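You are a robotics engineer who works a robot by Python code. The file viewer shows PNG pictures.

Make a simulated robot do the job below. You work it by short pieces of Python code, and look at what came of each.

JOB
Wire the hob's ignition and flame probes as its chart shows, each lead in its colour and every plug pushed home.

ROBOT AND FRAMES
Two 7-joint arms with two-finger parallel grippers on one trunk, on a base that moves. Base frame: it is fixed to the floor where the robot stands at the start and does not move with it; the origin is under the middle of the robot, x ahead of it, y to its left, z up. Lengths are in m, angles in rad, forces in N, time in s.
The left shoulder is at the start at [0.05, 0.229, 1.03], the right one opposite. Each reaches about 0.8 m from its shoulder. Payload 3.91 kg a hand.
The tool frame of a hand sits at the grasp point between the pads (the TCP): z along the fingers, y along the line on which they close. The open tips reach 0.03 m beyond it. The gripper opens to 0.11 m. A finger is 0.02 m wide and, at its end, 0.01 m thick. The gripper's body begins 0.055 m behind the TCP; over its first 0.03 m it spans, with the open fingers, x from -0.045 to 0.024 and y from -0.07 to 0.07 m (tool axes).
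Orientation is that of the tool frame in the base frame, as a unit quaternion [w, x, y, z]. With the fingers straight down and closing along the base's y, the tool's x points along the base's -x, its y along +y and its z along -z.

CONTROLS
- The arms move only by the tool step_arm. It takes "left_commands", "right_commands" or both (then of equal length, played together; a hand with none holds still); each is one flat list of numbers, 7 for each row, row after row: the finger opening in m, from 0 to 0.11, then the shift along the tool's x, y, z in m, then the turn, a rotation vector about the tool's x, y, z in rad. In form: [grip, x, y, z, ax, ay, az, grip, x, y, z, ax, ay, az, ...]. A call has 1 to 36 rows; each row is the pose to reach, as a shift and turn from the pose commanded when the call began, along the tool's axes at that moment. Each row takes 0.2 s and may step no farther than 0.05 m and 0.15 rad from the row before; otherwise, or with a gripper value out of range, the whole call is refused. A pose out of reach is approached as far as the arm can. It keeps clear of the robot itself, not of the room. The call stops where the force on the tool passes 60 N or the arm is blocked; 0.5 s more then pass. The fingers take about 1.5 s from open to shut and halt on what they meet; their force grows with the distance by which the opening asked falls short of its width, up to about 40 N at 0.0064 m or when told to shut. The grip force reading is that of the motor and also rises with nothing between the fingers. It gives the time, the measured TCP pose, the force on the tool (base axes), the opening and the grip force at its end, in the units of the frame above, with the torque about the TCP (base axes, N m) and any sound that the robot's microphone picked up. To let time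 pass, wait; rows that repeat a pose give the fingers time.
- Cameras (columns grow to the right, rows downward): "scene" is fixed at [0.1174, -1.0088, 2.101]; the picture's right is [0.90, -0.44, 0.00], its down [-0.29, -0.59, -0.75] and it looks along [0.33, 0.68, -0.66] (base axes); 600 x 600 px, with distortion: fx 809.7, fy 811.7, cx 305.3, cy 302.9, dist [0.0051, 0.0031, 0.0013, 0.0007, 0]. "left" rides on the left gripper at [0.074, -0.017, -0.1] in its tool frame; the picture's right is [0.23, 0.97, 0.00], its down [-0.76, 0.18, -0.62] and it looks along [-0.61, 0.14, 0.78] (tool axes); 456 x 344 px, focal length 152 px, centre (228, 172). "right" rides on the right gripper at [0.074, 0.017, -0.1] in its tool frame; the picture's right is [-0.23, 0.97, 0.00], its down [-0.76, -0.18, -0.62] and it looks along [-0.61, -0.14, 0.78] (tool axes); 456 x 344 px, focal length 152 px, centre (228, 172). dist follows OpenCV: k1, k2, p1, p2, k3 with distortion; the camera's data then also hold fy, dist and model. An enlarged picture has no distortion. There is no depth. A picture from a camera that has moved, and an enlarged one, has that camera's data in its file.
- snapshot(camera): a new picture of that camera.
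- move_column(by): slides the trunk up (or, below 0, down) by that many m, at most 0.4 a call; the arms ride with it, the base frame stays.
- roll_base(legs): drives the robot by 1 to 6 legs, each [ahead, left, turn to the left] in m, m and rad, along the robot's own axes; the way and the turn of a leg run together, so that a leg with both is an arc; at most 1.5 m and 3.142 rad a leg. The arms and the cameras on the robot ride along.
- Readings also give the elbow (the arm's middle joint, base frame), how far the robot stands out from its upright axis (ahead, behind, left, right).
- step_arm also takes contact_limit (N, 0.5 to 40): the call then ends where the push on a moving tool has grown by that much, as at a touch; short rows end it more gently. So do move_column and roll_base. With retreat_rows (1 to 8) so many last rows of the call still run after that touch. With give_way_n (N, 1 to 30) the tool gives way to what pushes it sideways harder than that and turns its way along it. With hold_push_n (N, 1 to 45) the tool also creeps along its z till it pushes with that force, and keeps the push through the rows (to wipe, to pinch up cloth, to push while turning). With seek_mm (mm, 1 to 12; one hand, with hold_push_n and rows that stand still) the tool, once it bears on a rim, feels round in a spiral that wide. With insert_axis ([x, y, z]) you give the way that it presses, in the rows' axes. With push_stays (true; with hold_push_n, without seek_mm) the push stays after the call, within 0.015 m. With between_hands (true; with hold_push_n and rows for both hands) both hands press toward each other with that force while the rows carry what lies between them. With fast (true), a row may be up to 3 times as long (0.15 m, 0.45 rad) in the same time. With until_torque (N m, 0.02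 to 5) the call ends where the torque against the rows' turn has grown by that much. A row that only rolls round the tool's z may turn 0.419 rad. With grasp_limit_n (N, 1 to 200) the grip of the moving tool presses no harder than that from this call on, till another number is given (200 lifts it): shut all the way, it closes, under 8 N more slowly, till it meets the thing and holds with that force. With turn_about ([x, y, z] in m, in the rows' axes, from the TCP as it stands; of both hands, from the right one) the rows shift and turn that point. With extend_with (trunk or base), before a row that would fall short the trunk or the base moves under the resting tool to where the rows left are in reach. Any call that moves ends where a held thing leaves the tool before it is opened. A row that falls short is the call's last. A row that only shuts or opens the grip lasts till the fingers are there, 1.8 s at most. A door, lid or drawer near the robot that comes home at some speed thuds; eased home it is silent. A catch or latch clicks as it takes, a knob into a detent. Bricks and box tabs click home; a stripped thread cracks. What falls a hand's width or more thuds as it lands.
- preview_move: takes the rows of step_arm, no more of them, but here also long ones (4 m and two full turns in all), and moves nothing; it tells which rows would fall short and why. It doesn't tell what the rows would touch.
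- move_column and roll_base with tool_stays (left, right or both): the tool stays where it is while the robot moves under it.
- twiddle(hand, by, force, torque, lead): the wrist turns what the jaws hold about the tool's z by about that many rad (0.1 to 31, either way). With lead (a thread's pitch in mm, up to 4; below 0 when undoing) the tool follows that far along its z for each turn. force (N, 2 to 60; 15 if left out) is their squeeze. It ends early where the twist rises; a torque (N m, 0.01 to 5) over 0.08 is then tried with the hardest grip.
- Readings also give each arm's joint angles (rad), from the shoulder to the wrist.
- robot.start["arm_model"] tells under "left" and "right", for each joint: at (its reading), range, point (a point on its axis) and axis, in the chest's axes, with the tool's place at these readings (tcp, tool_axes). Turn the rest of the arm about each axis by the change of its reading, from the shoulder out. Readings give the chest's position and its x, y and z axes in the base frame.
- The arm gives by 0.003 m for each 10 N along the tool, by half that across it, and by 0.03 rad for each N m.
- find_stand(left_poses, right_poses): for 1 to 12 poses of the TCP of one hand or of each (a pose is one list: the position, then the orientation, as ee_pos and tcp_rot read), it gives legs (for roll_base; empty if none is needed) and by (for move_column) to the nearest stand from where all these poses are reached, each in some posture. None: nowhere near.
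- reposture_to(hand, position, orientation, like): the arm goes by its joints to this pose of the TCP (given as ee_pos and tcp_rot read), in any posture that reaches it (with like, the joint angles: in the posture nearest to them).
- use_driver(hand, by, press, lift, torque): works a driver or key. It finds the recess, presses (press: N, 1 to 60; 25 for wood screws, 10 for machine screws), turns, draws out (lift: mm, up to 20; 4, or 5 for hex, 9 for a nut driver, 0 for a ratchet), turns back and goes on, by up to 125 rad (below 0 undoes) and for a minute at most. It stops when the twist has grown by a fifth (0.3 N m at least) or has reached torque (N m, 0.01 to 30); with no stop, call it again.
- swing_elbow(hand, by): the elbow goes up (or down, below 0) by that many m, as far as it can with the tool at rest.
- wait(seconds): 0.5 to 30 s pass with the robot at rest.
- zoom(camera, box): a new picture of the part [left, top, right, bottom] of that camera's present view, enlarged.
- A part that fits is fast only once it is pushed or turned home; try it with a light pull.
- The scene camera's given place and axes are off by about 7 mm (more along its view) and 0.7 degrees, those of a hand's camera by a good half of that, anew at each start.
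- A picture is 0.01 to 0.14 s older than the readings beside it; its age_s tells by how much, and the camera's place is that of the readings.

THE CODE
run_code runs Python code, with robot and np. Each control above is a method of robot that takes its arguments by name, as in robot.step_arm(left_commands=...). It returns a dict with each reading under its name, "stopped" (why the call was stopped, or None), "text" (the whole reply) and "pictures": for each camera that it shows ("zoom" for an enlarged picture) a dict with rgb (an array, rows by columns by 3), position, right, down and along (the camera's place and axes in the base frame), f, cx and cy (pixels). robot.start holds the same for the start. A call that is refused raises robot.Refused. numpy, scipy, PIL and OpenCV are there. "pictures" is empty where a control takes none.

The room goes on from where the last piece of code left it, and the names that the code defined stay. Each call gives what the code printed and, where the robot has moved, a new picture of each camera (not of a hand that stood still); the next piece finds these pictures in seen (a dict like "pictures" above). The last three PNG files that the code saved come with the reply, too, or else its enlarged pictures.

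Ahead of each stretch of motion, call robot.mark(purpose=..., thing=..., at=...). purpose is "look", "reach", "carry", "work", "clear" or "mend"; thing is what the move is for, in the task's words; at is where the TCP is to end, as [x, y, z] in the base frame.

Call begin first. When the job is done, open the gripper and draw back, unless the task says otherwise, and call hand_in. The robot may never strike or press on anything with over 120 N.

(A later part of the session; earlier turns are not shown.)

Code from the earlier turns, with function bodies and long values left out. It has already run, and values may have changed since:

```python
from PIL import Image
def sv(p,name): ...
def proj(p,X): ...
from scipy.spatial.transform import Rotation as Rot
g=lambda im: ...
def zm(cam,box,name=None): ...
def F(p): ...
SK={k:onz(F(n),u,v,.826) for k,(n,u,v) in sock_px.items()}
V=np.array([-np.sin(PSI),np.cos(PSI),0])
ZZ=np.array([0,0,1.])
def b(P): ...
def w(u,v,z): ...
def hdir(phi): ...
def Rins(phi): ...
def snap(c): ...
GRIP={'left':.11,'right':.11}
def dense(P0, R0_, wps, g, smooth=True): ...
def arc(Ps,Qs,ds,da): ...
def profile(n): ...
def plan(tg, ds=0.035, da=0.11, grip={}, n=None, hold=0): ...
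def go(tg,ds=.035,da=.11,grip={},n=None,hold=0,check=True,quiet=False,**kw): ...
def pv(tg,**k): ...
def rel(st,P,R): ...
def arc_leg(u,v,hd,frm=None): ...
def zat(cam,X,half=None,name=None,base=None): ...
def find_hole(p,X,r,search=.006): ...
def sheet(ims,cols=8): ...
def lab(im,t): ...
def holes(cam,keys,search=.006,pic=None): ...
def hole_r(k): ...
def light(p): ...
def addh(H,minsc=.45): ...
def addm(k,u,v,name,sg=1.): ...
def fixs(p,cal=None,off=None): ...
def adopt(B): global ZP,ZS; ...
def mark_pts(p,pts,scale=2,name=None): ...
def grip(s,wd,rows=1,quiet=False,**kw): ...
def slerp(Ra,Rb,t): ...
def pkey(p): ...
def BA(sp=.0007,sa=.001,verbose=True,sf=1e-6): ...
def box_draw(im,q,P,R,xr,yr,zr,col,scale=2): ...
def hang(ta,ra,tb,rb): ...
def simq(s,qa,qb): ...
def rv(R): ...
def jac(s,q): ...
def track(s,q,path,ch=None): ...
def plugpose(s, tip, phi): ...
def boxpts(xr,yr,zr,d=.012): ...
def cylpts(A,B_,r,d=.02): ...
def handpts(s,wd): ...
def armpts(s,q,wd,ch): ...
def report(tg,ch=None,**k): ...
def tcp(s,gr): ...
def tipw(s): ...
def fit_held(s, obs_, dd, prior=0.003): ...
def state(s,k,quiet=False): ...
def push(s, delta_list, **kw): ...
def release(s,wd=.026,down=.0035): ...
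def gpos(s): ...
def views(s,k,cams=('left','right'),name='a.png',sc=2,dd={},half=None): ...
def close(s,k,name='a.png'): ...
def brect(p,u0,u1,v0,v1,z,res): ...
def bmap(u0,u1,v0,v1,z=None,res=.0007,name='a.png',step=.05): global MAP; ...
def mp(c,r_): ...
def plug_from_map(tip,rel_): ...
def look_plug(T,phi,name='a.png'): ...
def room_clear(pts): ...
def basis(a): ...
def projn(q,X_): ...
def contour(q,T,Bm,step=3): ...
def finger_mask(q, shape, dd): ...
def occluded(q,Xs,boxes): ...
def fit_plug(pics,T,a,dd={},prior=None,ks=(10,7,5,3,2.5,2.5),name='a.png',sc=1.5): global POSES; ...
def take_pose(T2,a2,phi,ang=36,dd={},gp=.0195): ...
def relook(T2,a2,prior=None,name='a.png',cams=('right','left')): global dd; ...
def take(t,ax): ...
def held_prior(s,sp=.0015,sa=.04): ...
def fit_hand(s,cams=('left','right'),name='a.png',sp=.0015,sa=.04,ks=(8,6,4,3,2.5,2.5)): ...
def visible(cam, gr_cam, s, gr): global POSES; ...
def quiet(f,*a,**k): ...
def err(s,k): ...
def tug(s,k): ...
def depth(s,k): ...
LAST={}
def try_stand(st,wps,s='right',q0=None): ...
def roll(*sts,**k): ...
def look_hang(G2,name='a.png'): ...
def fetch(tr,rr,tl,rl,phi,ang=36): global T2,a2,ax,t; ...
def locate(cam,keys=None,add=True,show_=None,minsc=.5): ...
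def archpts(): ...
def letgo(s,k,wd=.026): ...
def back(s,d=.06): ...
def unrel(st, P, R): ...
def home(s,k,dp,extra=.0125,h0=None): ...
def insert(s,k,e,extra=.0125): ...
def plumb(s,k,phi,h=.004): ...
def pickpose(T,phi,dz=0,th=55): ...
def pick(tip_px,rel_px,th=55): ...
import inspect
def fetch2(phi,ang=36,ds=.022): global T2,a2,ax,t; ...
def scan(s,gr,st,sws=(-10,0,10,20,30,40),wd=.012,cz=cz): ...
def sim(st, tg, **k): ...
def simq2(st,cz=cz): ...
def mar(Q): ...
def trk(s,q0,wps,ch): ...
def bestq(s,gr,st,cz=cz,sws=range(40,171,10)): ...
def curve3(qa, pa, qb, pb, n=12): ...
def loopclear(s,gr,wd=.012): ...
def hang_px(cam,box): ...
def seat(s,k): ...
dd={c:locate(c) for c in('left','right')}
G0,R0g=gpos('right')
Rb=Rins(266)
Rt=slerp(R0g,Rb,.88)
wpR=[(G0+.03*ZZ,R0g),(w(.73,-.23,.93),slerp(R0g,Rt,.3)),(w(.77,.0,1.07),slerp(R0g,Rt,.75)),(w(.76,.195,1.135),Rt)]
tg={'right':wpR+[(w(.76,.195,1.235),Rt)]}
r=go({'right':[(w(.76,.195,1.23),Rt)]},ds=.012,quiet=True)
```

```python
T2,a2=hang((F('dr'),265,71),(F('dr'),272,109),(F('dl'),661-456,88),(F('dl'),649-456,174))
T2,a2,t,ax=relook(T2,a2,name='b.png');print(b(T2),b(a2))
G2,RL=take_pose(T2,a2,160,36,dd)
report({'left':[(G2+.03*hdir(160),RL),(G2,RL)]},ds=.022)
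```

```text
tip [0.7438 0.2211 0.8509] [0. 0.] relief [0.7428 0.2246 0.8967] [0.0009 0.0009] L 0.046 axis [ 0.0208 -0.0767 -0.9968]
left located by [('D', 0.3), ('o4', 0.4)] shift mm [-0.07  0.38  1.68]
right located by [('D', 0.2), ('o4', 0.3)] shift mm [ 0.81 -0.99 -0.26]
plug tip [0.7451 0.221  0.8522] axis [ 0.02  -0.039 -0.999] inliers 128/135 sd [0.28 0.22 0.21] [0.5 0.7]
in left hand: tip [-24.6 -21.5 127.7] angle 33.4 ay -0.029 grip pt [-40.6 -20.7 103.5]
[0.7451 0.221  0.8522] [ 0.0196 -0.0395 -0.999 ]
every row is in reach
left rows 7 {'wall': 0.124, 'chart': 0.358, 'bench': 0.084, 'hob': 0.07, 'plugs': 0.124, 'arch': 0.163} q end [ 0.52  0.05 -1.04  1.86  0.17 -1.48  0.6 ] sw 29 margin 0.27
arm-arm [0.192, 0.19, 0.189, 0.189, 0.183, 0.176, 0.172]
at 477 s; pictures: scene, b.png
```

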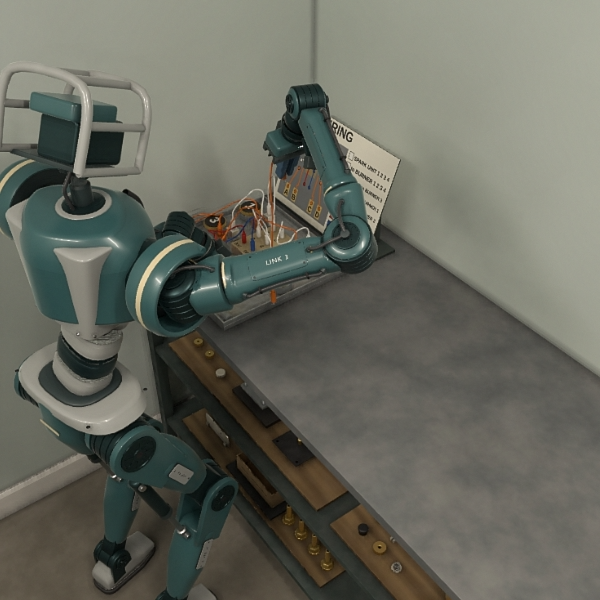

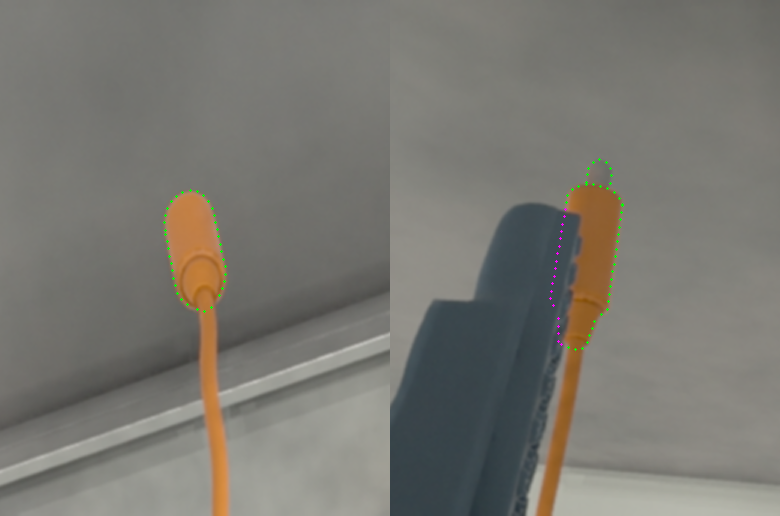

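```python
if fetch2(160):
    L_=plugpose('left',SK['D']+.007*ZZ,178)
    for Rw_ in [(w(.80,.25,1.0),Rins(255)),(w(.81,.28,1.0),Rins(262)),(w(.82,.27,1.0),Rins(262))]: print(visible('right',Rw_,'left',L_))
    Rw=(w(.815,.27,1.01),Rins(260))
    tg={'left':[(w(.725,.25,.905),Rins(165)),(w(.698,.33,.90),Rins(176)),(L_[0]+.02*ZZ,L_[1]),L_],'right':[(w(.785,.23,1.13),Rins(262)),Rw]};report(tg,ds=.03)
```

```text
left located by [('o4', 0.1)] shift mm [-0.47  0.72  0.03]
right located by [('o4', 0.3)] shift mm [ 0.89 -0.84 -0.34]
plug tip [0.7454 0.2211 0.8517] axis [ 0.022 -0.05  -0.999] inliers 160/231 sd [0.32 0.15 0.12] [0.4 0.6]
in left hand: tip [16.3  0.2 44.3] angle 35.4 ay -0.009 grip pt [-0.5  0.5 20.6]
width 0.0108 40.4
[1 1 0 0 0 1 1]
[1 1 0 0 0 1 1]
[1 1 0 0 0 1 1]
every row is in reach
left rows 10 {'wall': 0.084, 'chart': 0.35, 'bench': 0.067, 'hob': 0.021, 'plugs': 0.039, 'arch': 0.111} q end [ 0.34  0.32 -0.93  2.15  0.06 -1.62  0.76] sw 31 margin 0.27
right rows 10 {'wall': 0.452, 'chart': 0.296, 'bench': 0.216, 'hob': 9.0, 'plugs': 0.19, 'arch': 0.171} q end [ 1.53  0.8  -1.54  1.84  1.64 -0.98 -0.16] sw 89 margin 0.43
arm-arm [0.163, 0.146, 0.134, 0.137, 0.135, 0.133, 0.134, 0.136, 0.137, 0.137]
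span [0.34, 0.31, 0.28, 0.26, 0.24, 0.22, 0.21, 0.21, 0.21, 0.21]
at 480 s; pictures: scene, left, a.png
```

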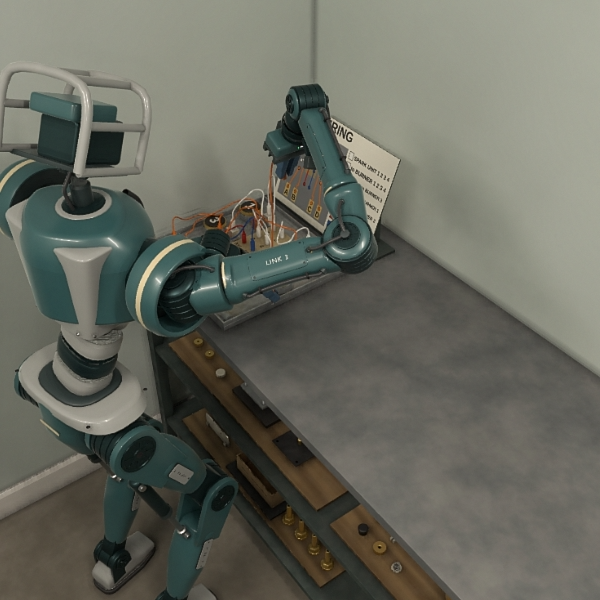

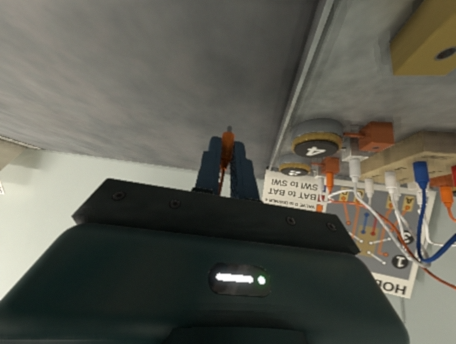

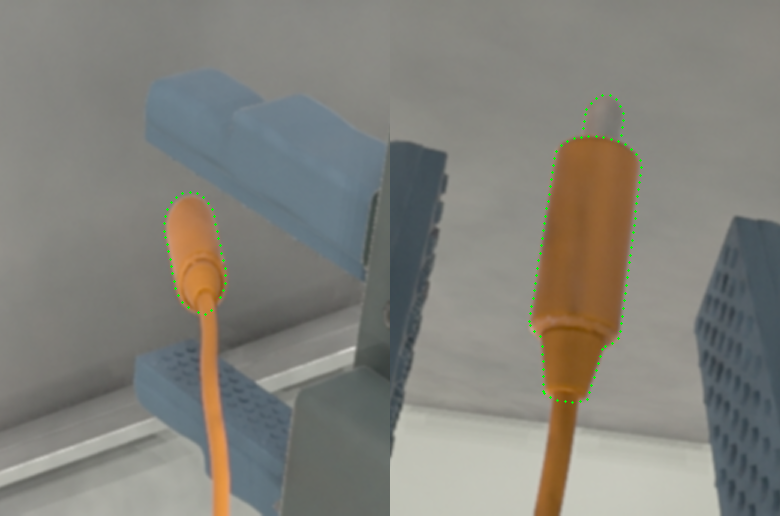

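```python
L_=plugpose('left',SK['D']+.007*ZZ,184)
tg={'left':[(w(.725,.25,.905),Rins(166)),(w(.698,.33,.90),Rins(181)),(L_[0]+.02*ZZ,L_[1]),L_],'right':[(w(.785,.23,1.13),Rins(262)),Rw]};report(tg,ds=.03)
robot.mark(purpose='carry',thing='orange lead (valve D to burner 4)',at=tcp('left',L_))
r=go(tg,ds=.03)
dd={c:locate(c) for c in('left','right')};fit_hand('left');e=err('left','D')
```

```text
every row is in reach
left rows 10 {'wall': 0.097, 'chart': 0.35, 'bench': 0.067, 'hob': 0.021, 'plugs': 0.04, 'arch': 0.11} q end [ 0.34  0.28 -0.95  2.13 -0.01 -1.67  0.84] sw 29 margin 0.23
right rows 10 {'wall': 0.452, 'chart': 0.296, 'bench': 0.216, 'hob': 9.0, 'plugs': 0.19, 'arch': 0.171} q end [ 1.53  0.8  -1.54  1.84  1.64 -0.98 -0.16] sw 89 margin 0.43
arm-arm [0.163, 0.146, 0.133, 0.136, 0.134, 0.131, 0.132, 0.134, 0.135, 0.135]
span [0.34, 0.31, 0.28, 0.26, 0.24, 0.22, 0.21, 0.21, 0.21, 0.21]
stopped: None t 482.2
left tcp_b [0.6841 0.3502 0.8775] F [0.4, -0.7, -0.4] w 0.0108 g 39.9 q [ 0.34  0.28 -0.95  2.13 -0.02 -1.68  0.85] sw 29 elb [0.402 0.553 0.906]
right tcp_b [0.8119 0.2493 1.0244] F [-0.6, 0.6, 0.0] w 0.0108 g 39.5 q [ 1.53  0.81 -1.54  1.84  1.65 -0.98 -0.17] sw 89 elb [ 0.683 -0.137  1.181]
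base [ 0.313  0.227 12.985] chest z 1.1901 out [0.539, 0.295, 0.365, 0.5]
left located by [('D', 0.2)] shift mm [0.24 0.6  0.51]
right located by [('D', 0.2), ('o4', 0.2)] shift mm [0.11 0.58 0.34]
plug tip [0.696  0.351  0.8324] axis [ 0.011  0.011 -1.   ] inliers 94/120 sd [0.45 0.22 0.18] [0.5 0.6]
left held tip [17.  -0.2 43.2] was [16.3  0.  44.3] angle 34.7 was 35.4 ay 0.005
left D tip-socket mm [-1.16  0.28  7.65]
at 482 s; pictures: scene, right, left, a.png
```

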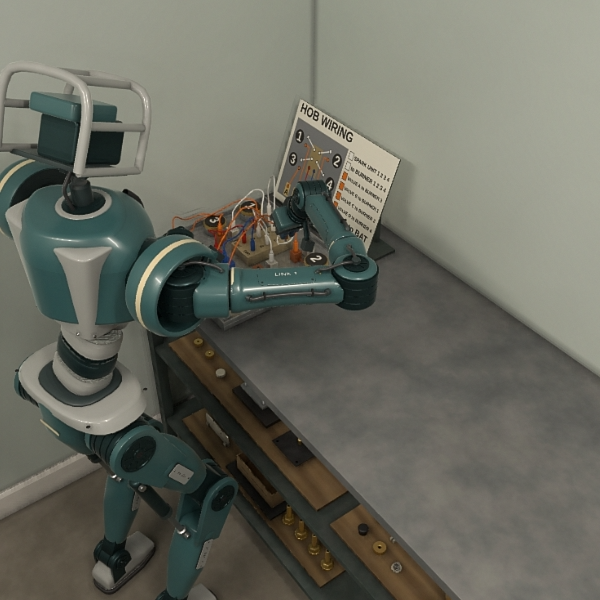

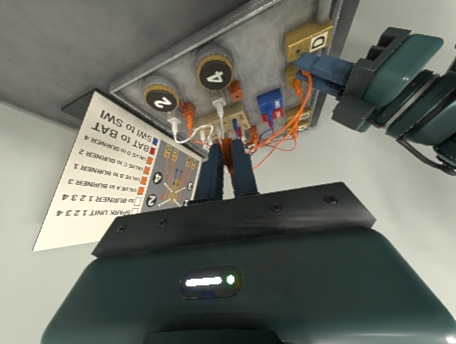

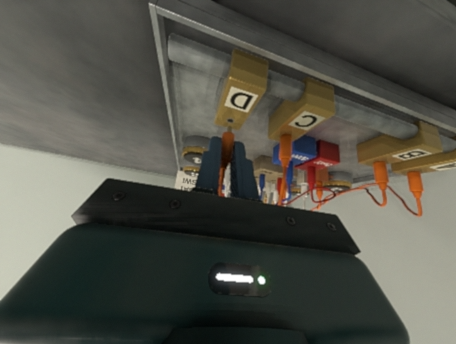

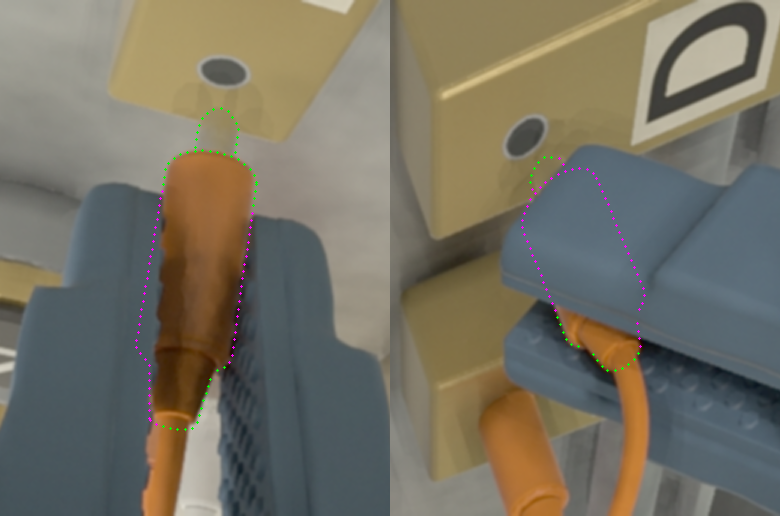

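```python
exec(inspect.getsource(home).replace("(.003 if s=='left' else .0015)","(.001 if s=='left' else .0015)").replace('d2>d1-.0005','d2>d1-.0009'))
ok=insert('left','D',e*[.8,.8,1]);print(ok);close('left','D')
```

```text
stopped: None | F [0.1 0.5 6. ] T [0.12, -0.07, 0.02] w 0.0108 {}
depth mm 3.2 [-0.7  0.3 -3.2] None
stopped: None | F [-1.9  4.  26.9] T [0.18, 0.0, 0.04] w 0.0108 {'heard': 'snap'}
depth mm 10.0 [ -0.9   0.3 -10. ] snap
stopped: None | F [1.8 2.1 0.5] T [0.05, -0.11, 0.0] w 0.0108 {}
pull 0.5 N: depth mm 7.9 None
False
at 488 s; pictures: scene, left, a.png
```

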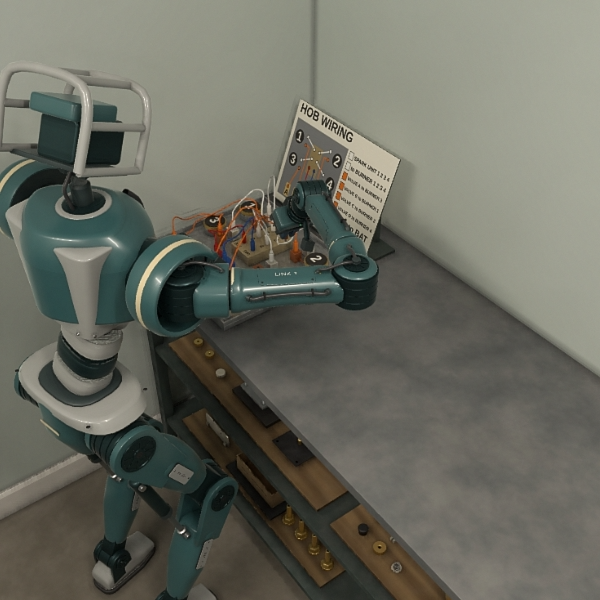

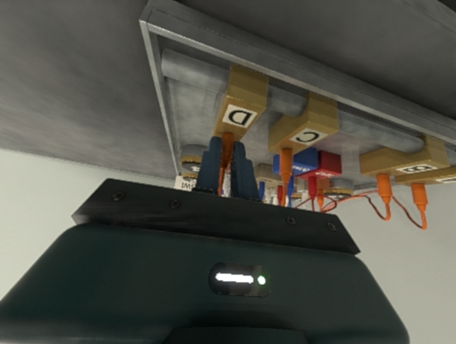

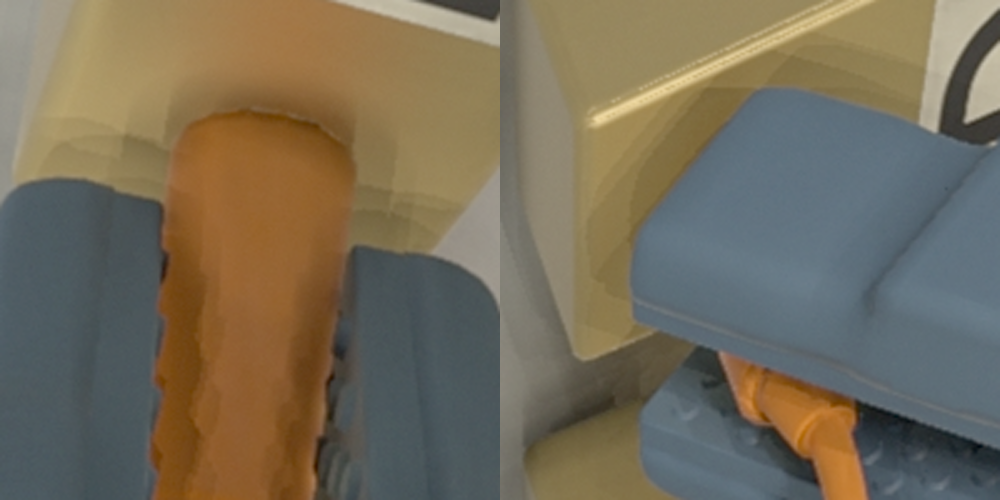

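```python
print(depth('left','D'),b(LAST['e']))
r=push('left',[ZZ*.002]*4);print(depth('left','D'),b(LAST['e']));close('left','D')
```

```text
0.007870398550840707 [-0.0001  0.     -0.0079]
stopped: None | F [ 2.9  1.4 -5.2] T [0.04, -0.06, -0.01] w 0.0108 {}
0.010201503954347046 [ 0.0002  0.0011 -0.0102]
at 489 s; pictures: scene, a.png
```

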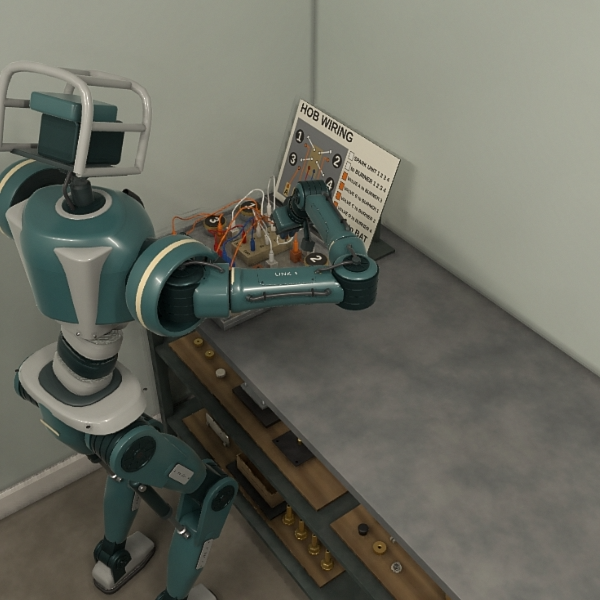

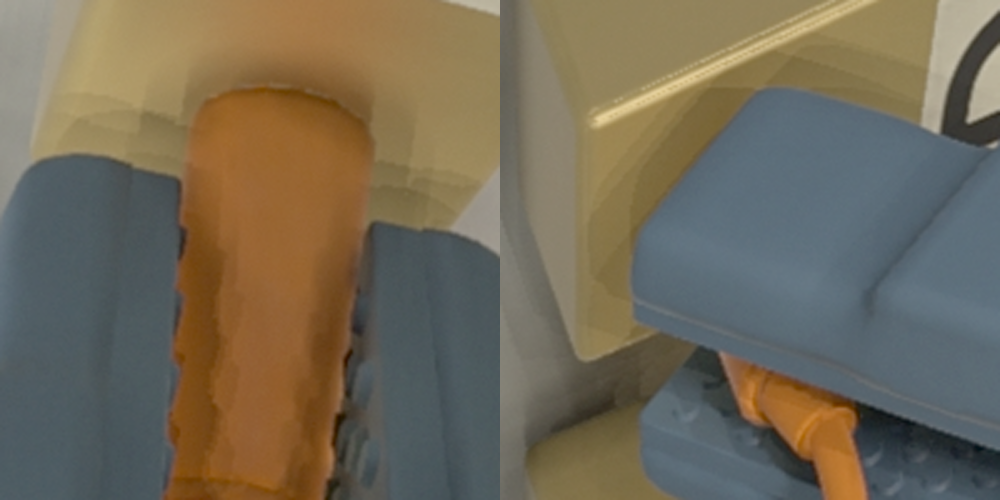

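```python
letgo('left','D')
G_,R_=gpos('left')
Rr_=plugpose('right',SK['o4']+.008*ZZ,260)
tg={'left':[(G_-.045*R_[:,2],R_),(w(.635,.315,.915),Rins(178))],'right':[(w(.812,.36,.93),Rr_[1]),(Rr_[0]+.025*ZZ,Rr_[1]),Rr_]};report(tg,ds=.022)
print(loopclear('right',Rr_),visible('left',tg['left'][-1],'right',Rr_))
```

```text
released None 0.026 [-0.1, -0.1, 0.0] None
every row is in reach
left rows 11 {'wall': 0.097, 'chart': 0.351, 'bench': 0.053, 'hob': 0.007, 'plugs': 0.004, 'arch': 0.106} q end [ 0.34  0.2  -1.04  2.36 -0.05 -1.92  0.81] sw 24 margin 0.08
right rows 11 {'wall': 0.326, 'chart': 0.236, 'bench': 0.066, 'hob': 0.02, 'plugs': 0.019, 'arch': 0.024} q end [ 1.3   0.37 -1.68  1.45  1.38 -0.72 -0.07] sw 89 margin 0.68
arm-arm [0.136, 0.128, 0.122, 0.112, 0.098, 0.093, 0.096, 0.098, 0.095, 0.096, 0.098]
span [0.21, 0.2, 0.18, 0.17, 0.16, 0.16, 0.16, 0.17, 0.19, 0.2, 0.21]
[0.059, 0.111, 0.055, 0.126, 0.144, 0.023, 0.175, 0.154] [0 0 0 0 0 0 0]
at 490 s; pictures: scene, left
```

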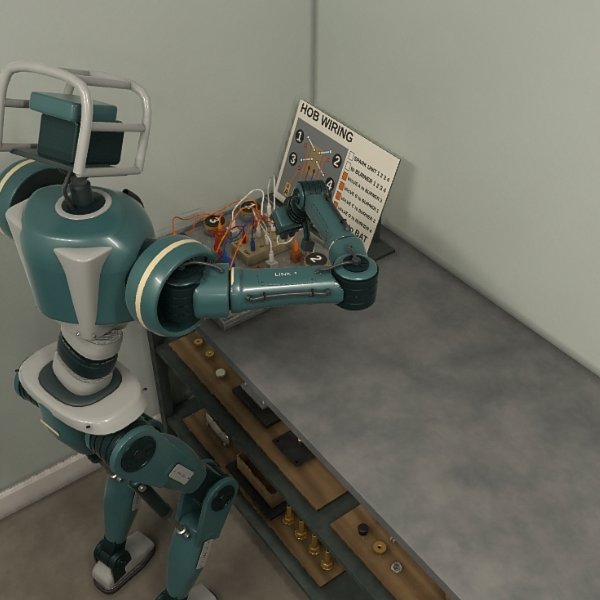

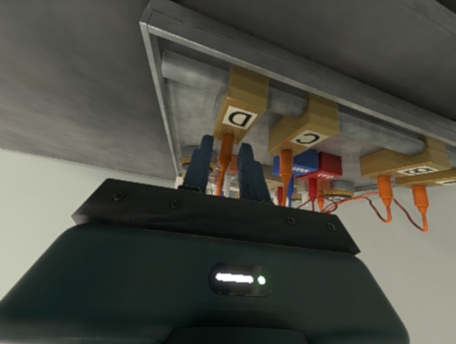

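```python
for c_ in [(w(.635,.32,.915),Rins(170)),(w(.635,.33,.915),Rins(165)),(w(.635,.35,.915),Rins(172)),(w(.635,.365,.915),Rins(184)),(w(.635,.35,.92),Rins(163))]:
    print(b(c_[0]),visible('left',c_,'right',Rr_))
```

```text
[0.635 0.32  0.915] [1 0 0 0 0 0 0]
[0.635 0.33  0.915] [1 1 0 0 0 0 0]
[0.635 0.35  0.915] [0 0 0 0 0 0 0]
[0.635 0.365 0.915] [1 1 1 0 0 1 1]
[0.635 0.35  0.92 ] [1 1 0 0 0 0 0]
at 490 s; pictures: none, as the robot has not moved
```

```python
tg['left']=[(G_-.045*R_[:,2],R_),(w(.638,.362,.912),Rins(184))];print(visible('left',tg['left'][-1],'right',Rr_));report(tg,ds=.022)
robot.mark(purpose='carry',thing='orange plug to burner 4',at=tcp('right',Rr_))
r=go(tg,ds=.022)
dd={c:locate(c) for c in('left','right')};fit_hand('right',sp=.002,ks=(12,8,6,4,3,2.5));e=err('right','o4')
```

```text
[1 1 0 0 0 1 1]
every row is in reach
left rows 11 {'wall': 0.092, 'chart': 0.351, 'bench': 0.052, 'hob': 0.007, 'plugs': 0.004, 'arch': 0.106} q end [ 0.3   0.3  -0.95  2.4  -0.03 -1.91  0.84] sw 27 margin 0.10
right rows 11 {'wall': 0.326, 'chart': 0.236, 'bench': 0.066, 'hob': 0.02, 'plugs': 0.019, 'arch': 0.024} q end [ 1.3   0.37 -1.68  1.45  1.38 -0.72 -0.07] sw 89 margin 0.68
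arm-arm [0.136, 0.128, 0.121, 0.112, 0.099, 0.092, 0.095, 0.097, 0.092, 0.093, 0.094]
span [0.21, 0.2, 0.18, 0.17, 0.16, 0.15, 0.16, 0.16, 0.17, 0.18, 0.19]
stopped: None t 492.2
left tcp_b [0.6265 0.3633 0.9274] F [-0.3, 0.3, -0.1] w 0.026 g 0.1 q [ 0.31  0.31 -0.94  2.41 -0.01 -1.92  0.85] sw 27 elb [0.392 0.565 0.904]
right tcp_b [0.8141 0.379  0.874 ] F [0.3, -1.3, -0.4] w 0.0108 g 39.8 q [ 1.3   0.36 -1.69  1.44  1.37 -0.72 -0.06] sw 90 elb [ 0.712 -0.008  1.106]
base [ 0.313  0.227 12.985] chest z 1.1877 out [0.568, 0.295, 0.38, 0.383]
left located by [] shift mm [0. 0. 0.]
right located by [('o4', 0.2)] shift mm [0.81 0.16 1.25]
plug tip [0.8166 0.3958 0.8306] axis [ 0.009 -0.002 -1.   ] inliers 107/125 sd [0.12 0.25 0.15] [0.6 0.3]
right held tip [10.8  0.1 48.2] was [10.4  0.  46.1] angle 35.1 was 34.9 ay -0.007
right o4 tip-socket mm [1.31 1.99 5.72]
at 492 s; pictures: scene, right, left, a.png
```

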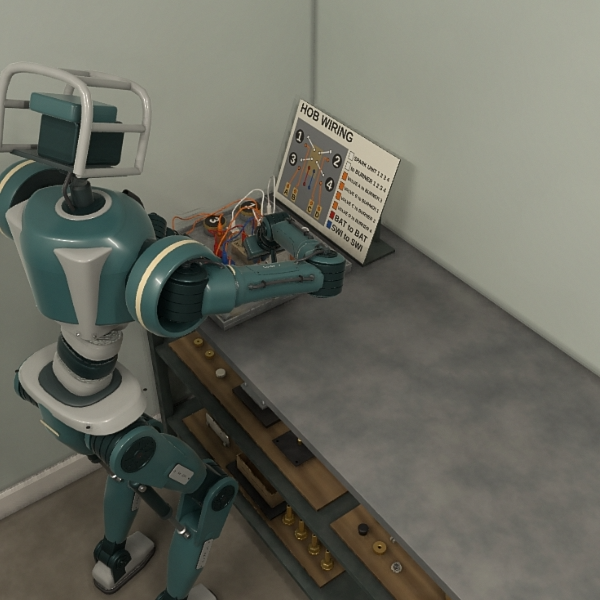

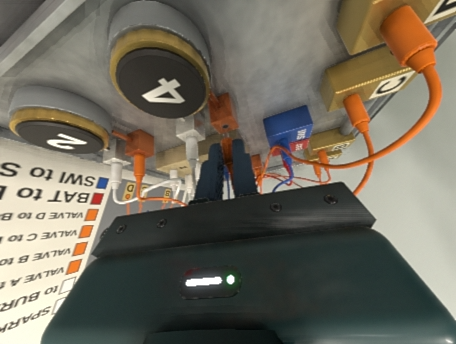

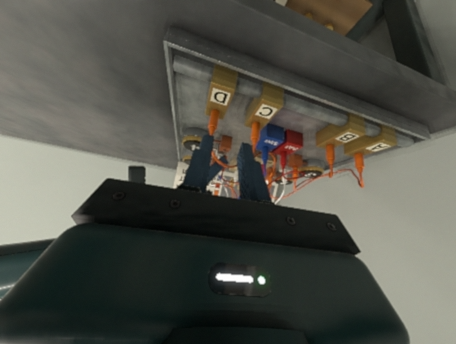

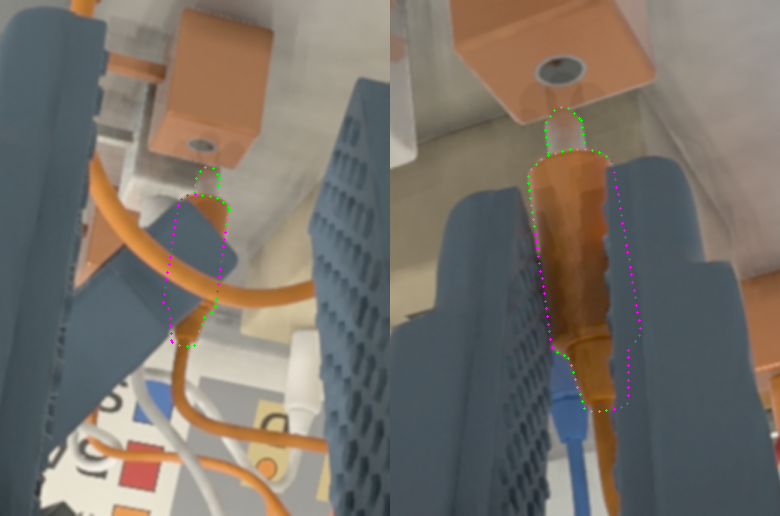

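```python
ok=seat('right','o4');close('right','o4')
```

```text
right o4 tip-socket mm [1.31 1.99 5.72]
right o4 tip-socket mm [1.3  1.18 2.29]
right o4 tip-socket mm [ 0.37 -0.5   2.36]
stopped: None | F [ 1.3 -1.8  6.1] T [0.01, -0.06, -0.03] w 0.0108 {}
depth mm 3.6 [-0.6 -0.2 -3.6] None
stopped: None | F [-1.  -7.8 20.8] T [0.21, 0.03, 0.04] w 0.0108 {'heard': 'snap'}
depth mm 10.5 [ -0.1   0.5 -10.5] snap
stopped: None | F [ 2.5 -1.1 -2.4] T [-0.01, -0.1, -0.03] w 0.0107 {}
pull -2.4 N: depth mm 9.0 None
CHECK
at 498 s; pictures: scene, right, a.png
```

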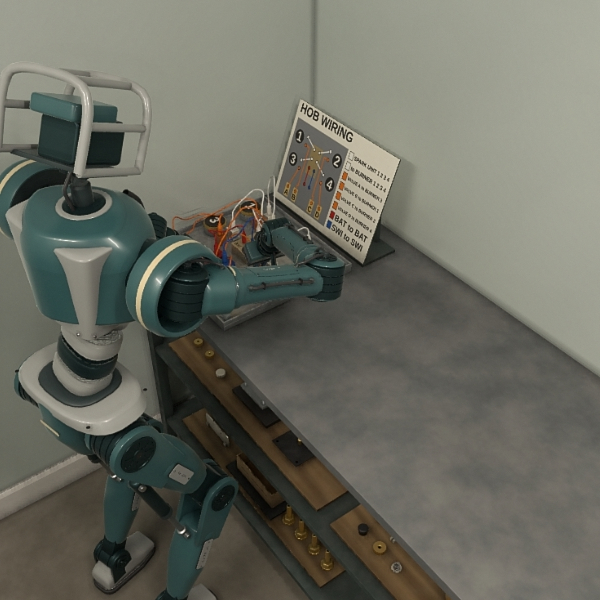

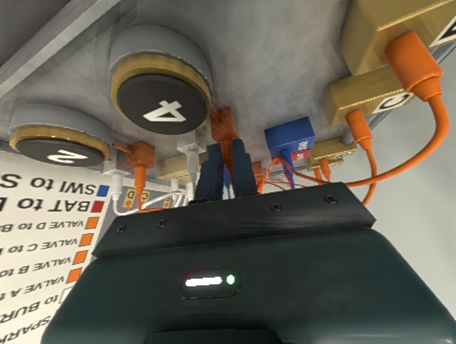

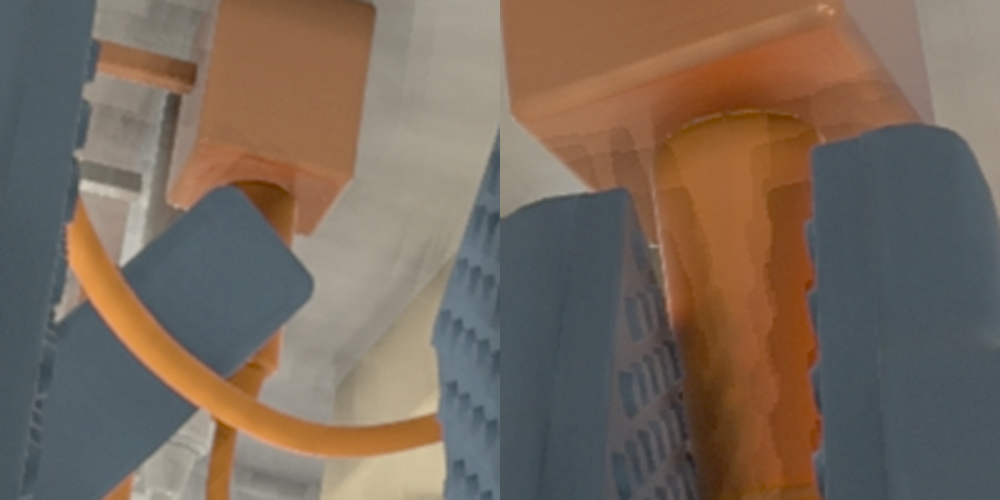

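```python
letgo('right','o4',.022);back('right',.065)
G_,R_=gpos('right');GL,RL_=gpos('left')
Rl=Rot.from_rotvec(-V*np.radians(14)).as_matrix()@Rins(172);print(b(Rl[:,2]))
tg={'right':[(w(.79,.30,.95),R_),(w(.76,.19,1.0),Rins(252))],'left':[(w(.615,.385,.975),Rl)]}
report(tg,ds=.03,grip={'left':.08,'right':.08})
sv(zm('right',[150,60,456,260],'hr'),'a.png')
```

```text
released None 0.0216 [-0.4, -0.8, -0.1] None
back None [-0.3, 0.1, 0.0] None
[ 0.7493 -0.0798 -0.6574]
left hand would fall short: row 4, 5, 6, 7, 8, 9 (row 4: joint 4 at its end (1 is at the shoulder); short by 0.006 m and 0.017 rad; the last pose is in reach with the trunk moved by -0.25 m; with extend_with the robot looks for a place from which the rows are in reach)
left rows 9 {'wall': 0.029, 'chart': 0.429, 'bench': 0.12, 'hob': 0.075, 'plugs': 0.069, 'arch': 0.133} q end [ 0.3   0.53 -0.94  2.69 -0.01 -1.76  0.74] sw 36 margin -0.18
right rows 9 {'wall': 0.364, 'chart': 0.234, 'bench': 0.109, 'hob': 0.064, 'plugs': 0.058, 'arch': 0.056} q end [ 1.54  1.13 -1.6   2.2   1.5  -0.93  0.05] sw 91 margin 0.31
arm-arm [0.091, 0.09, 0.091, 0.097, 0.106, 0.118, 0.133, 0.148, 0.155]
span [0.17, 0.17, 0.17, 0.18, 0.19, 0.2, 0.22, 0.24, 0.24]
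at 501 s; pictures: scene, right, a.png
```

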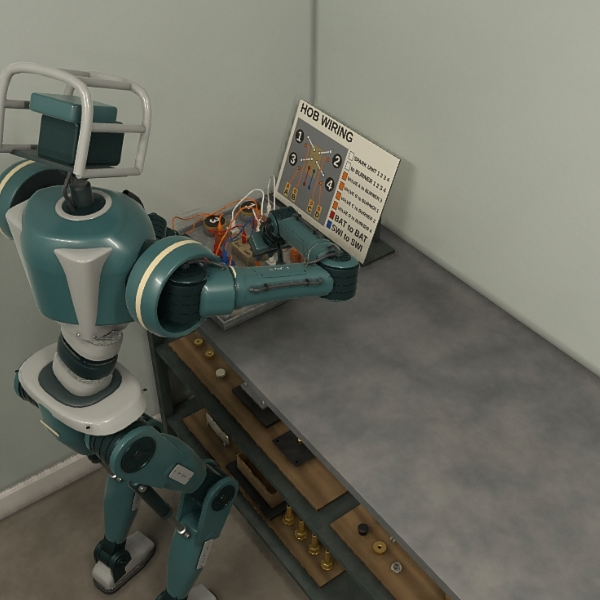

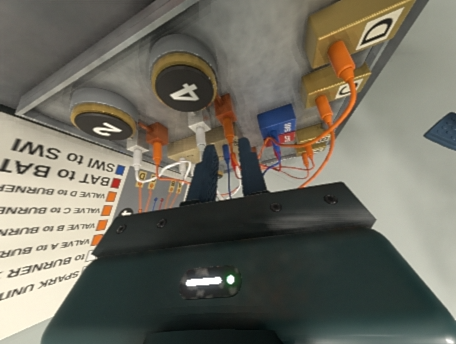

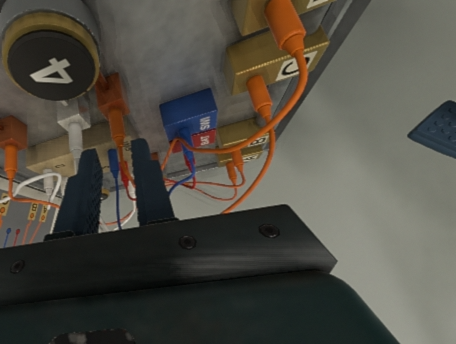

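```python
from PIL import ImageDraw
def seats(cam,keys,name,mm=.024,cols=5,size=220):
    base=snap(cam);ims=[]
    for k in keys:
        X=SK[k]+.012*ZZ;p=zat(cam,X,base=base)
        if p is None: continue
        q=F(p);u,v=proj(q,X);rr=max(abs(np.array(proj(q,X+mm*np.array(q['right'])))-[u,v]).max(),20)
        im=Image.fromarray(g(p['rgb'])).crop((int(u-rr),int(v-rr),int(u+rr),int(v+rr))).resize((size,size),Image.LANCZOS)
        if cam!='scene': im=im.rotate(180)
        ImageDraw.Draw(im).text((4,4),k,fill=(0,255,0));ims.append(np.array(im))
    while len(ims)%cols: ims.append(np.zeros((size,size,3),np.uint8))
    Image.fromarray(np.vstack([np.hstack(ims[i:i+cols]) for i in range(0,len(ims),cols)])).save(name)
ALL=['A','B','C','D','bat','swi','sbat','sswi','o1','o2','o3','o4','w1','w2','w3','w4','s1','s2','s3','s4']
seats('right',ALL,'a.png');seats('left',ALL,'b.png')
```

```text
at 501 s; pictures: a.png, b.png
```

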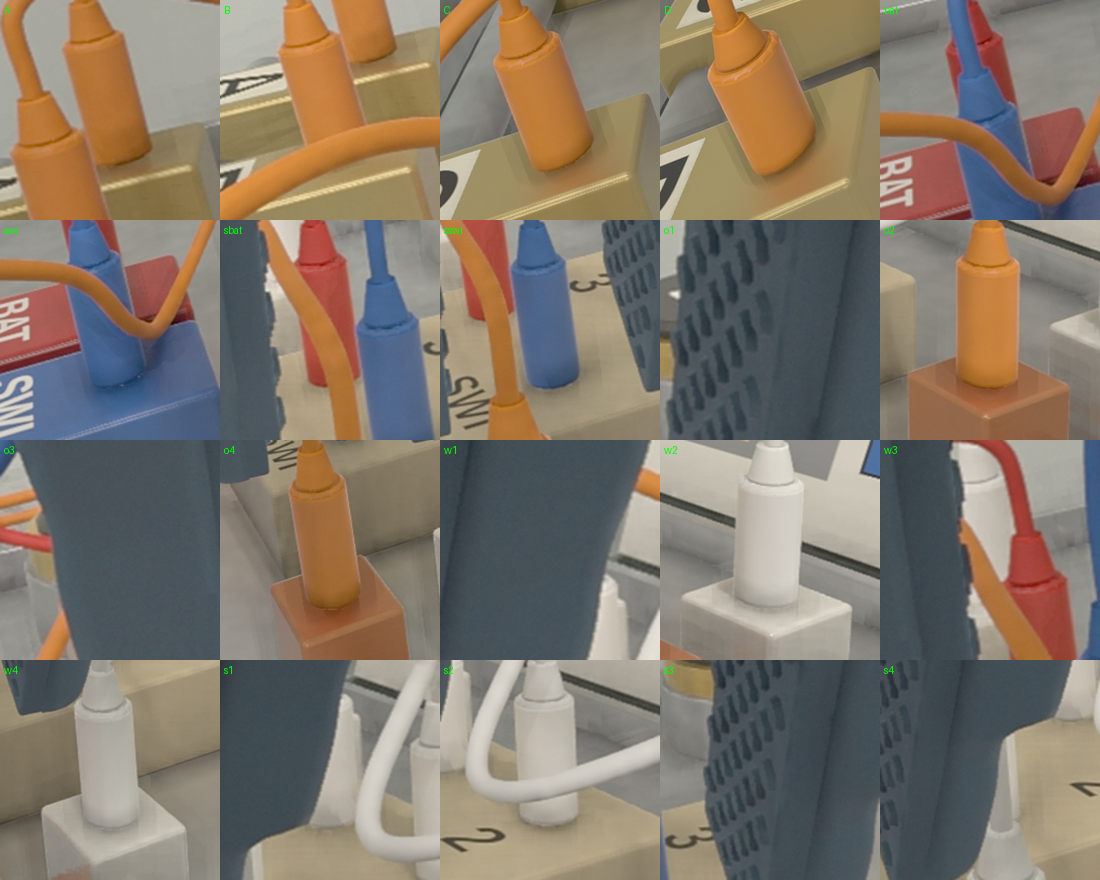

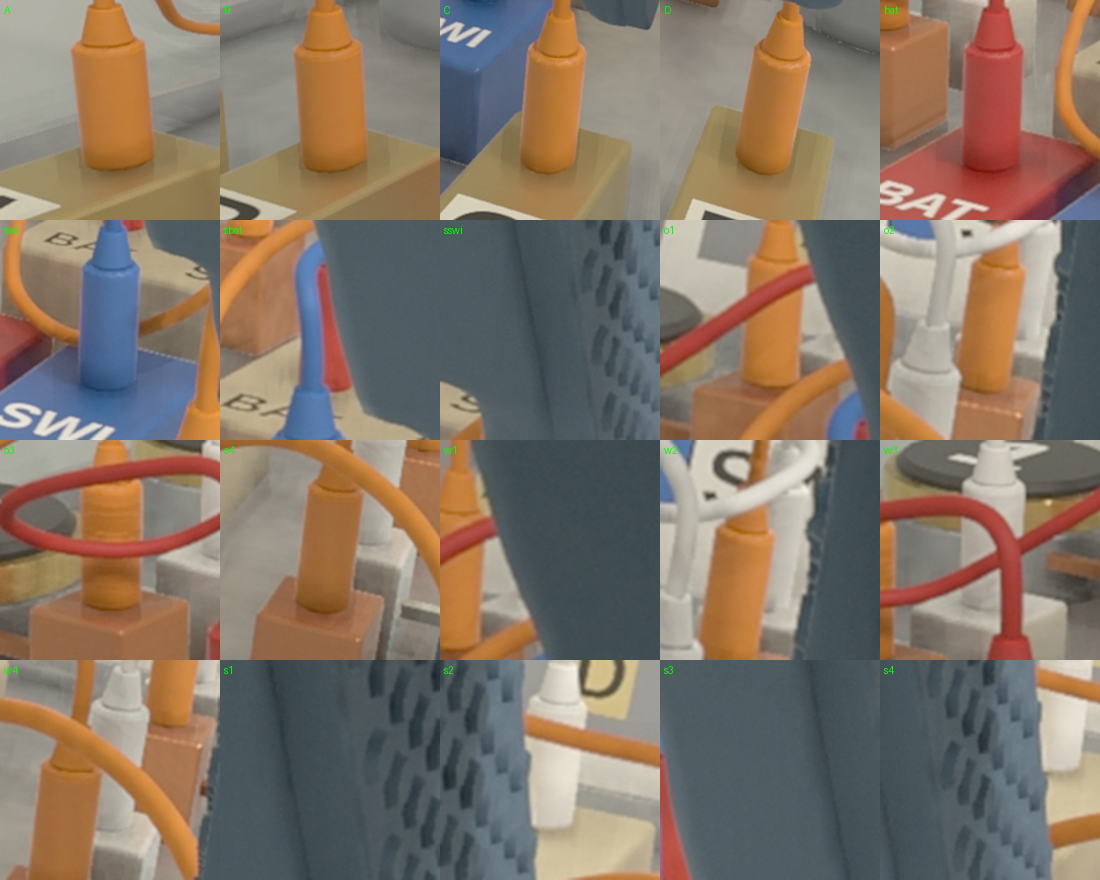

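```python
Rl=Rot.from_rotvec(np.cross(hdir(158),ZZ)*np.radians(-6)).as_matrix()@Rins(158);print(b(Rl[:,2]),b(Rins(158)[:,2]))
tg={'right':[(w(.80,.29,.95),R_),(w(.80,.15,1.0),Rins(255))],'left':[(w(.645,.33,.945),slerp(RL_,Rl,.5)),(w(.66,.27,.985),Rl)]}
report(tg,ds=.03,grip={'left':.08,'right':.08})
```

```text
[ 0.6083 -0.2458 -0.7547] [ 0.5318 -0.2149 -0.8192]
every row is in reach
left rows 10 {'wall': 0.09, 'chart': 0.418, 'bench': 0.12, 'hob': 0.074, 'plugs': 0.067, 'arch': 0.132} q end [ 0.53  0.12 -0.98  2.37  0.21 -1.89  0.6 ] sw 29 margin 0.08
right rows 10 {'wall': 0.365, 'chart': 0.233, 'bench': 0.109, 'hob': 0.063, 'plugs': 0.058, 'arch': 0.056} q end [ 1.52  1.2  -1.56  2.04  1.7  -0.95 -0.3 ] sw 90 margin 0.47
arm-arm [0.091, 0.09, 0.089, 0.09, 0.093, 0.096, 0.1, 0.105, 0.109, 0.111]
span [0.17, 0.17, 0.16, 0.16, 0.17, 0.17, 0.17, 0.18, 0.18, 0.18]
at 501 s; pictures: scene
```

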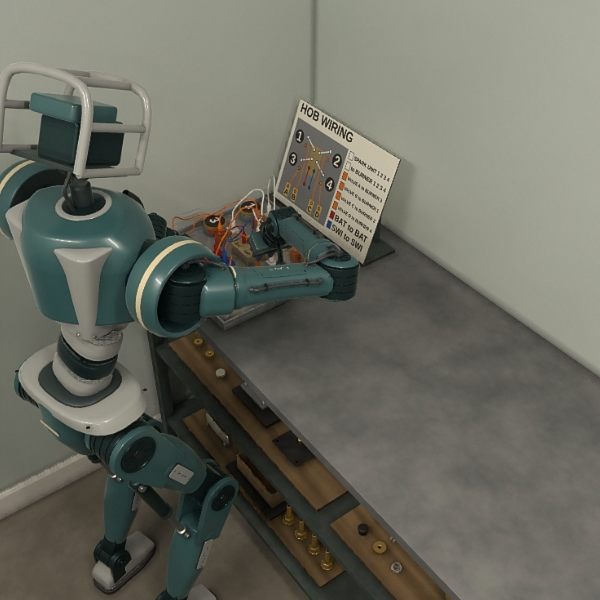

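```python
robot.mark(purpose='clear',thing='wired hob',at=tcp('right',tg['right'][-1]))
r=go(tg,ds=.03,grip={'left':.08,'right':.08});print(r.get('heard'))
seats('right',ALL,'a.png');seats('left',ALL,'b.png')
sv(zm('scene',[160,90,410,340],'fin'),'c.png')
```

```text
stopped: None t 503.1
left tcp_b [0.6489 0.2753 0.9988] F [-0.3, -0.7, 0.3] w 0.0795 g 0.0 q [ 0.52  0.13 -0.99  2.37  0.21 -1.87  0.6 ] sw 29 elb [0.465 0.522 0.927]
right tcp_b [0.7933 0.1293 1.0163] F [0.3, -0.6, 0.6] w 0.0798 g 0.1 q [ 1.5   1.2  -1.56  2.04  1.7  -0.94 -0.3 ] sw 90 elb [ 0.602 -0.23   1.18 ]
base [ 0.313  0.227 12.985] chest z 1.1907 out [0.502, 0.295, 0.327, 0.574]
None
at 503 s; pictures: scene, right, left, a.png, b.png, c.png
```

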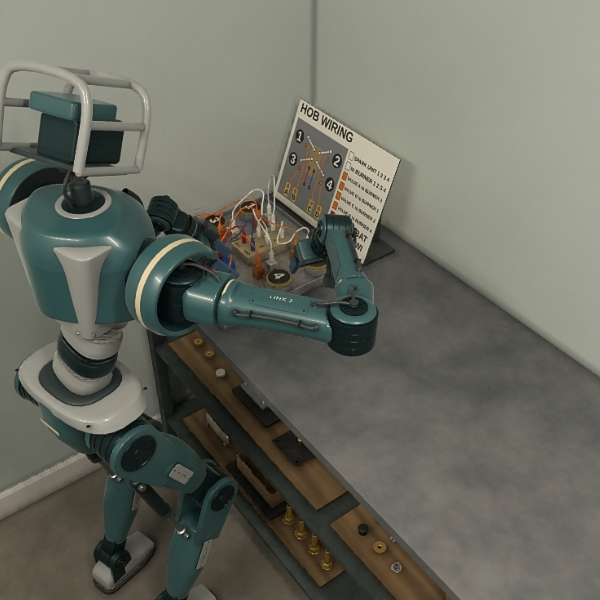

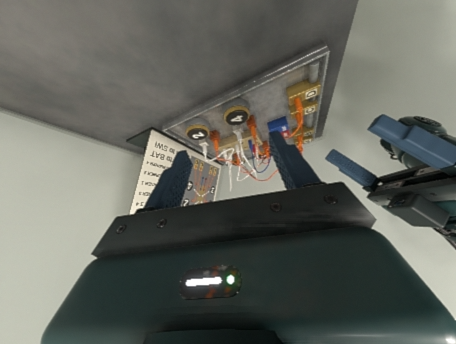

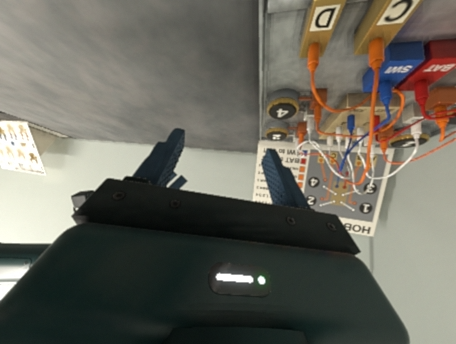

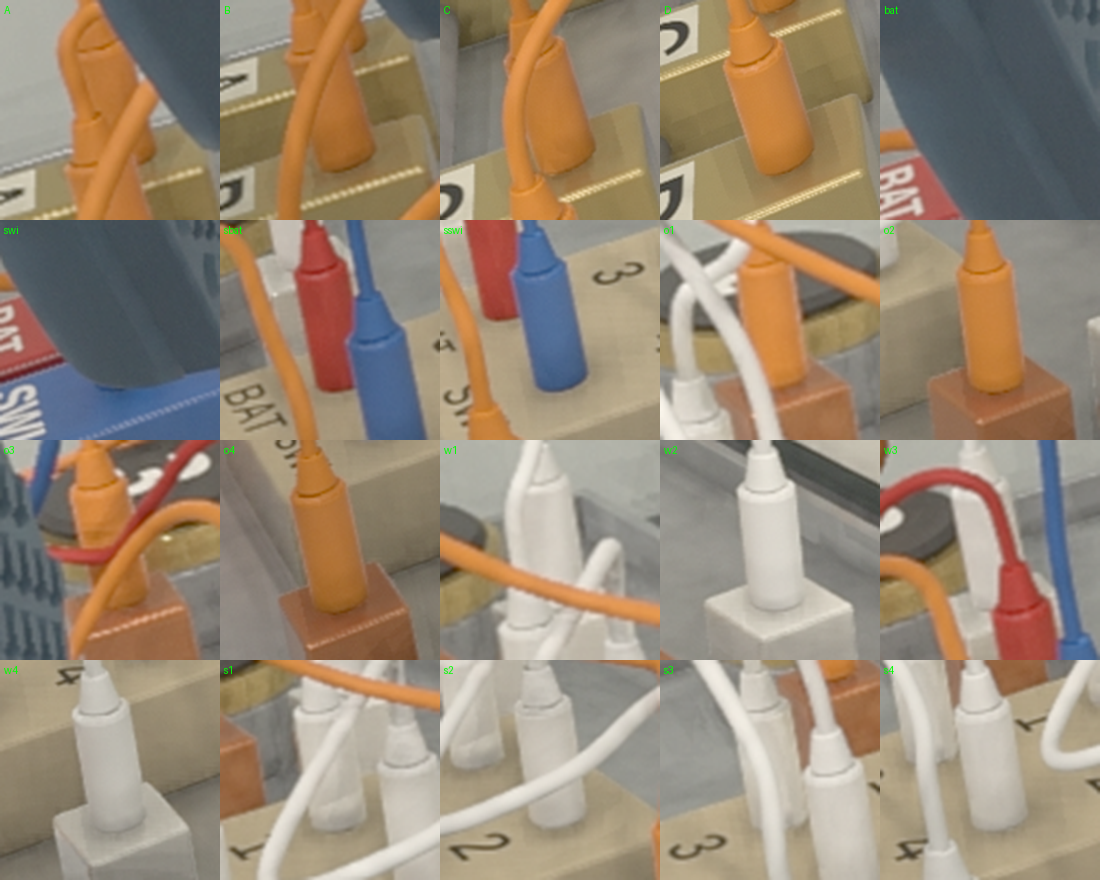

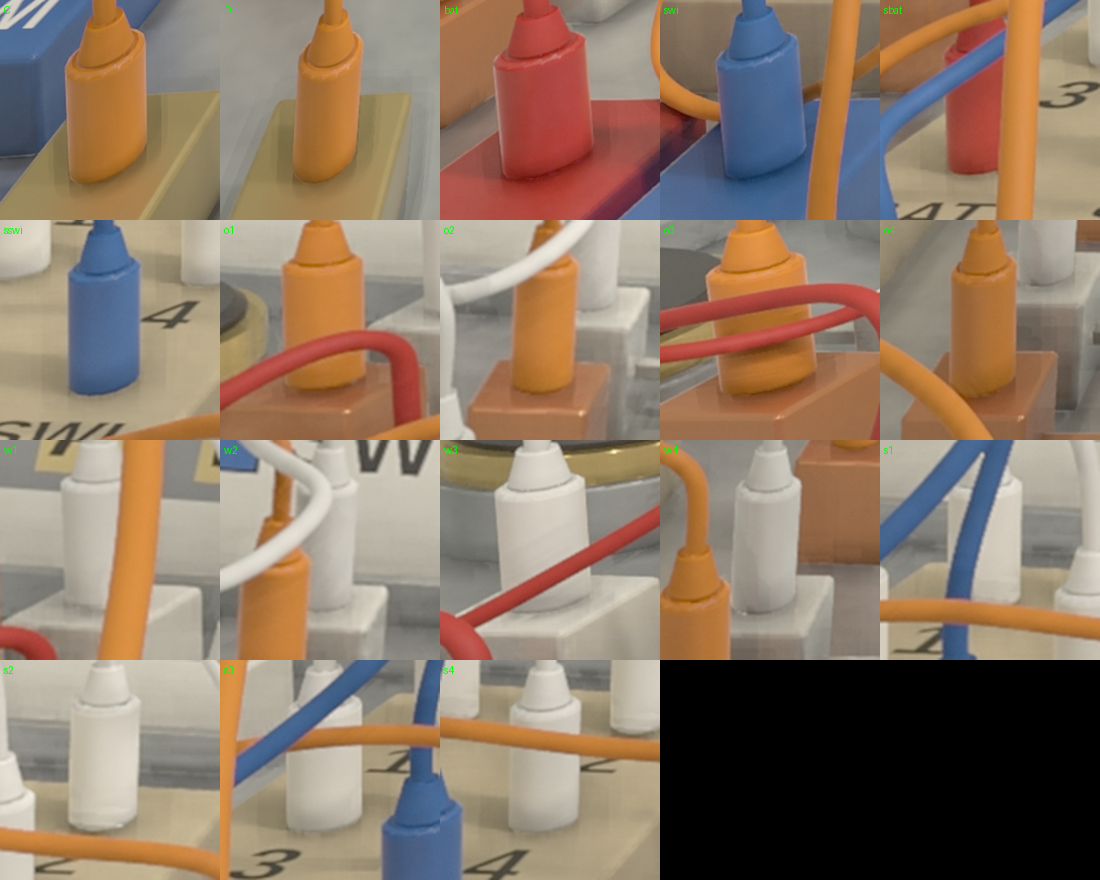

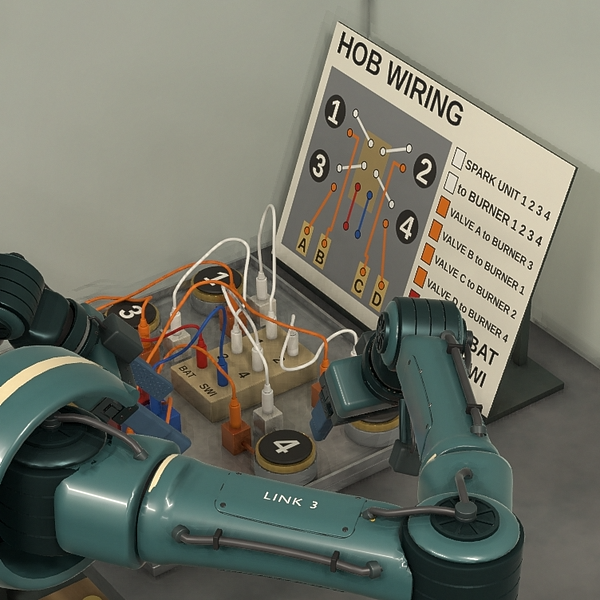

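Request:
hand_in()

```text
Handed in.
```

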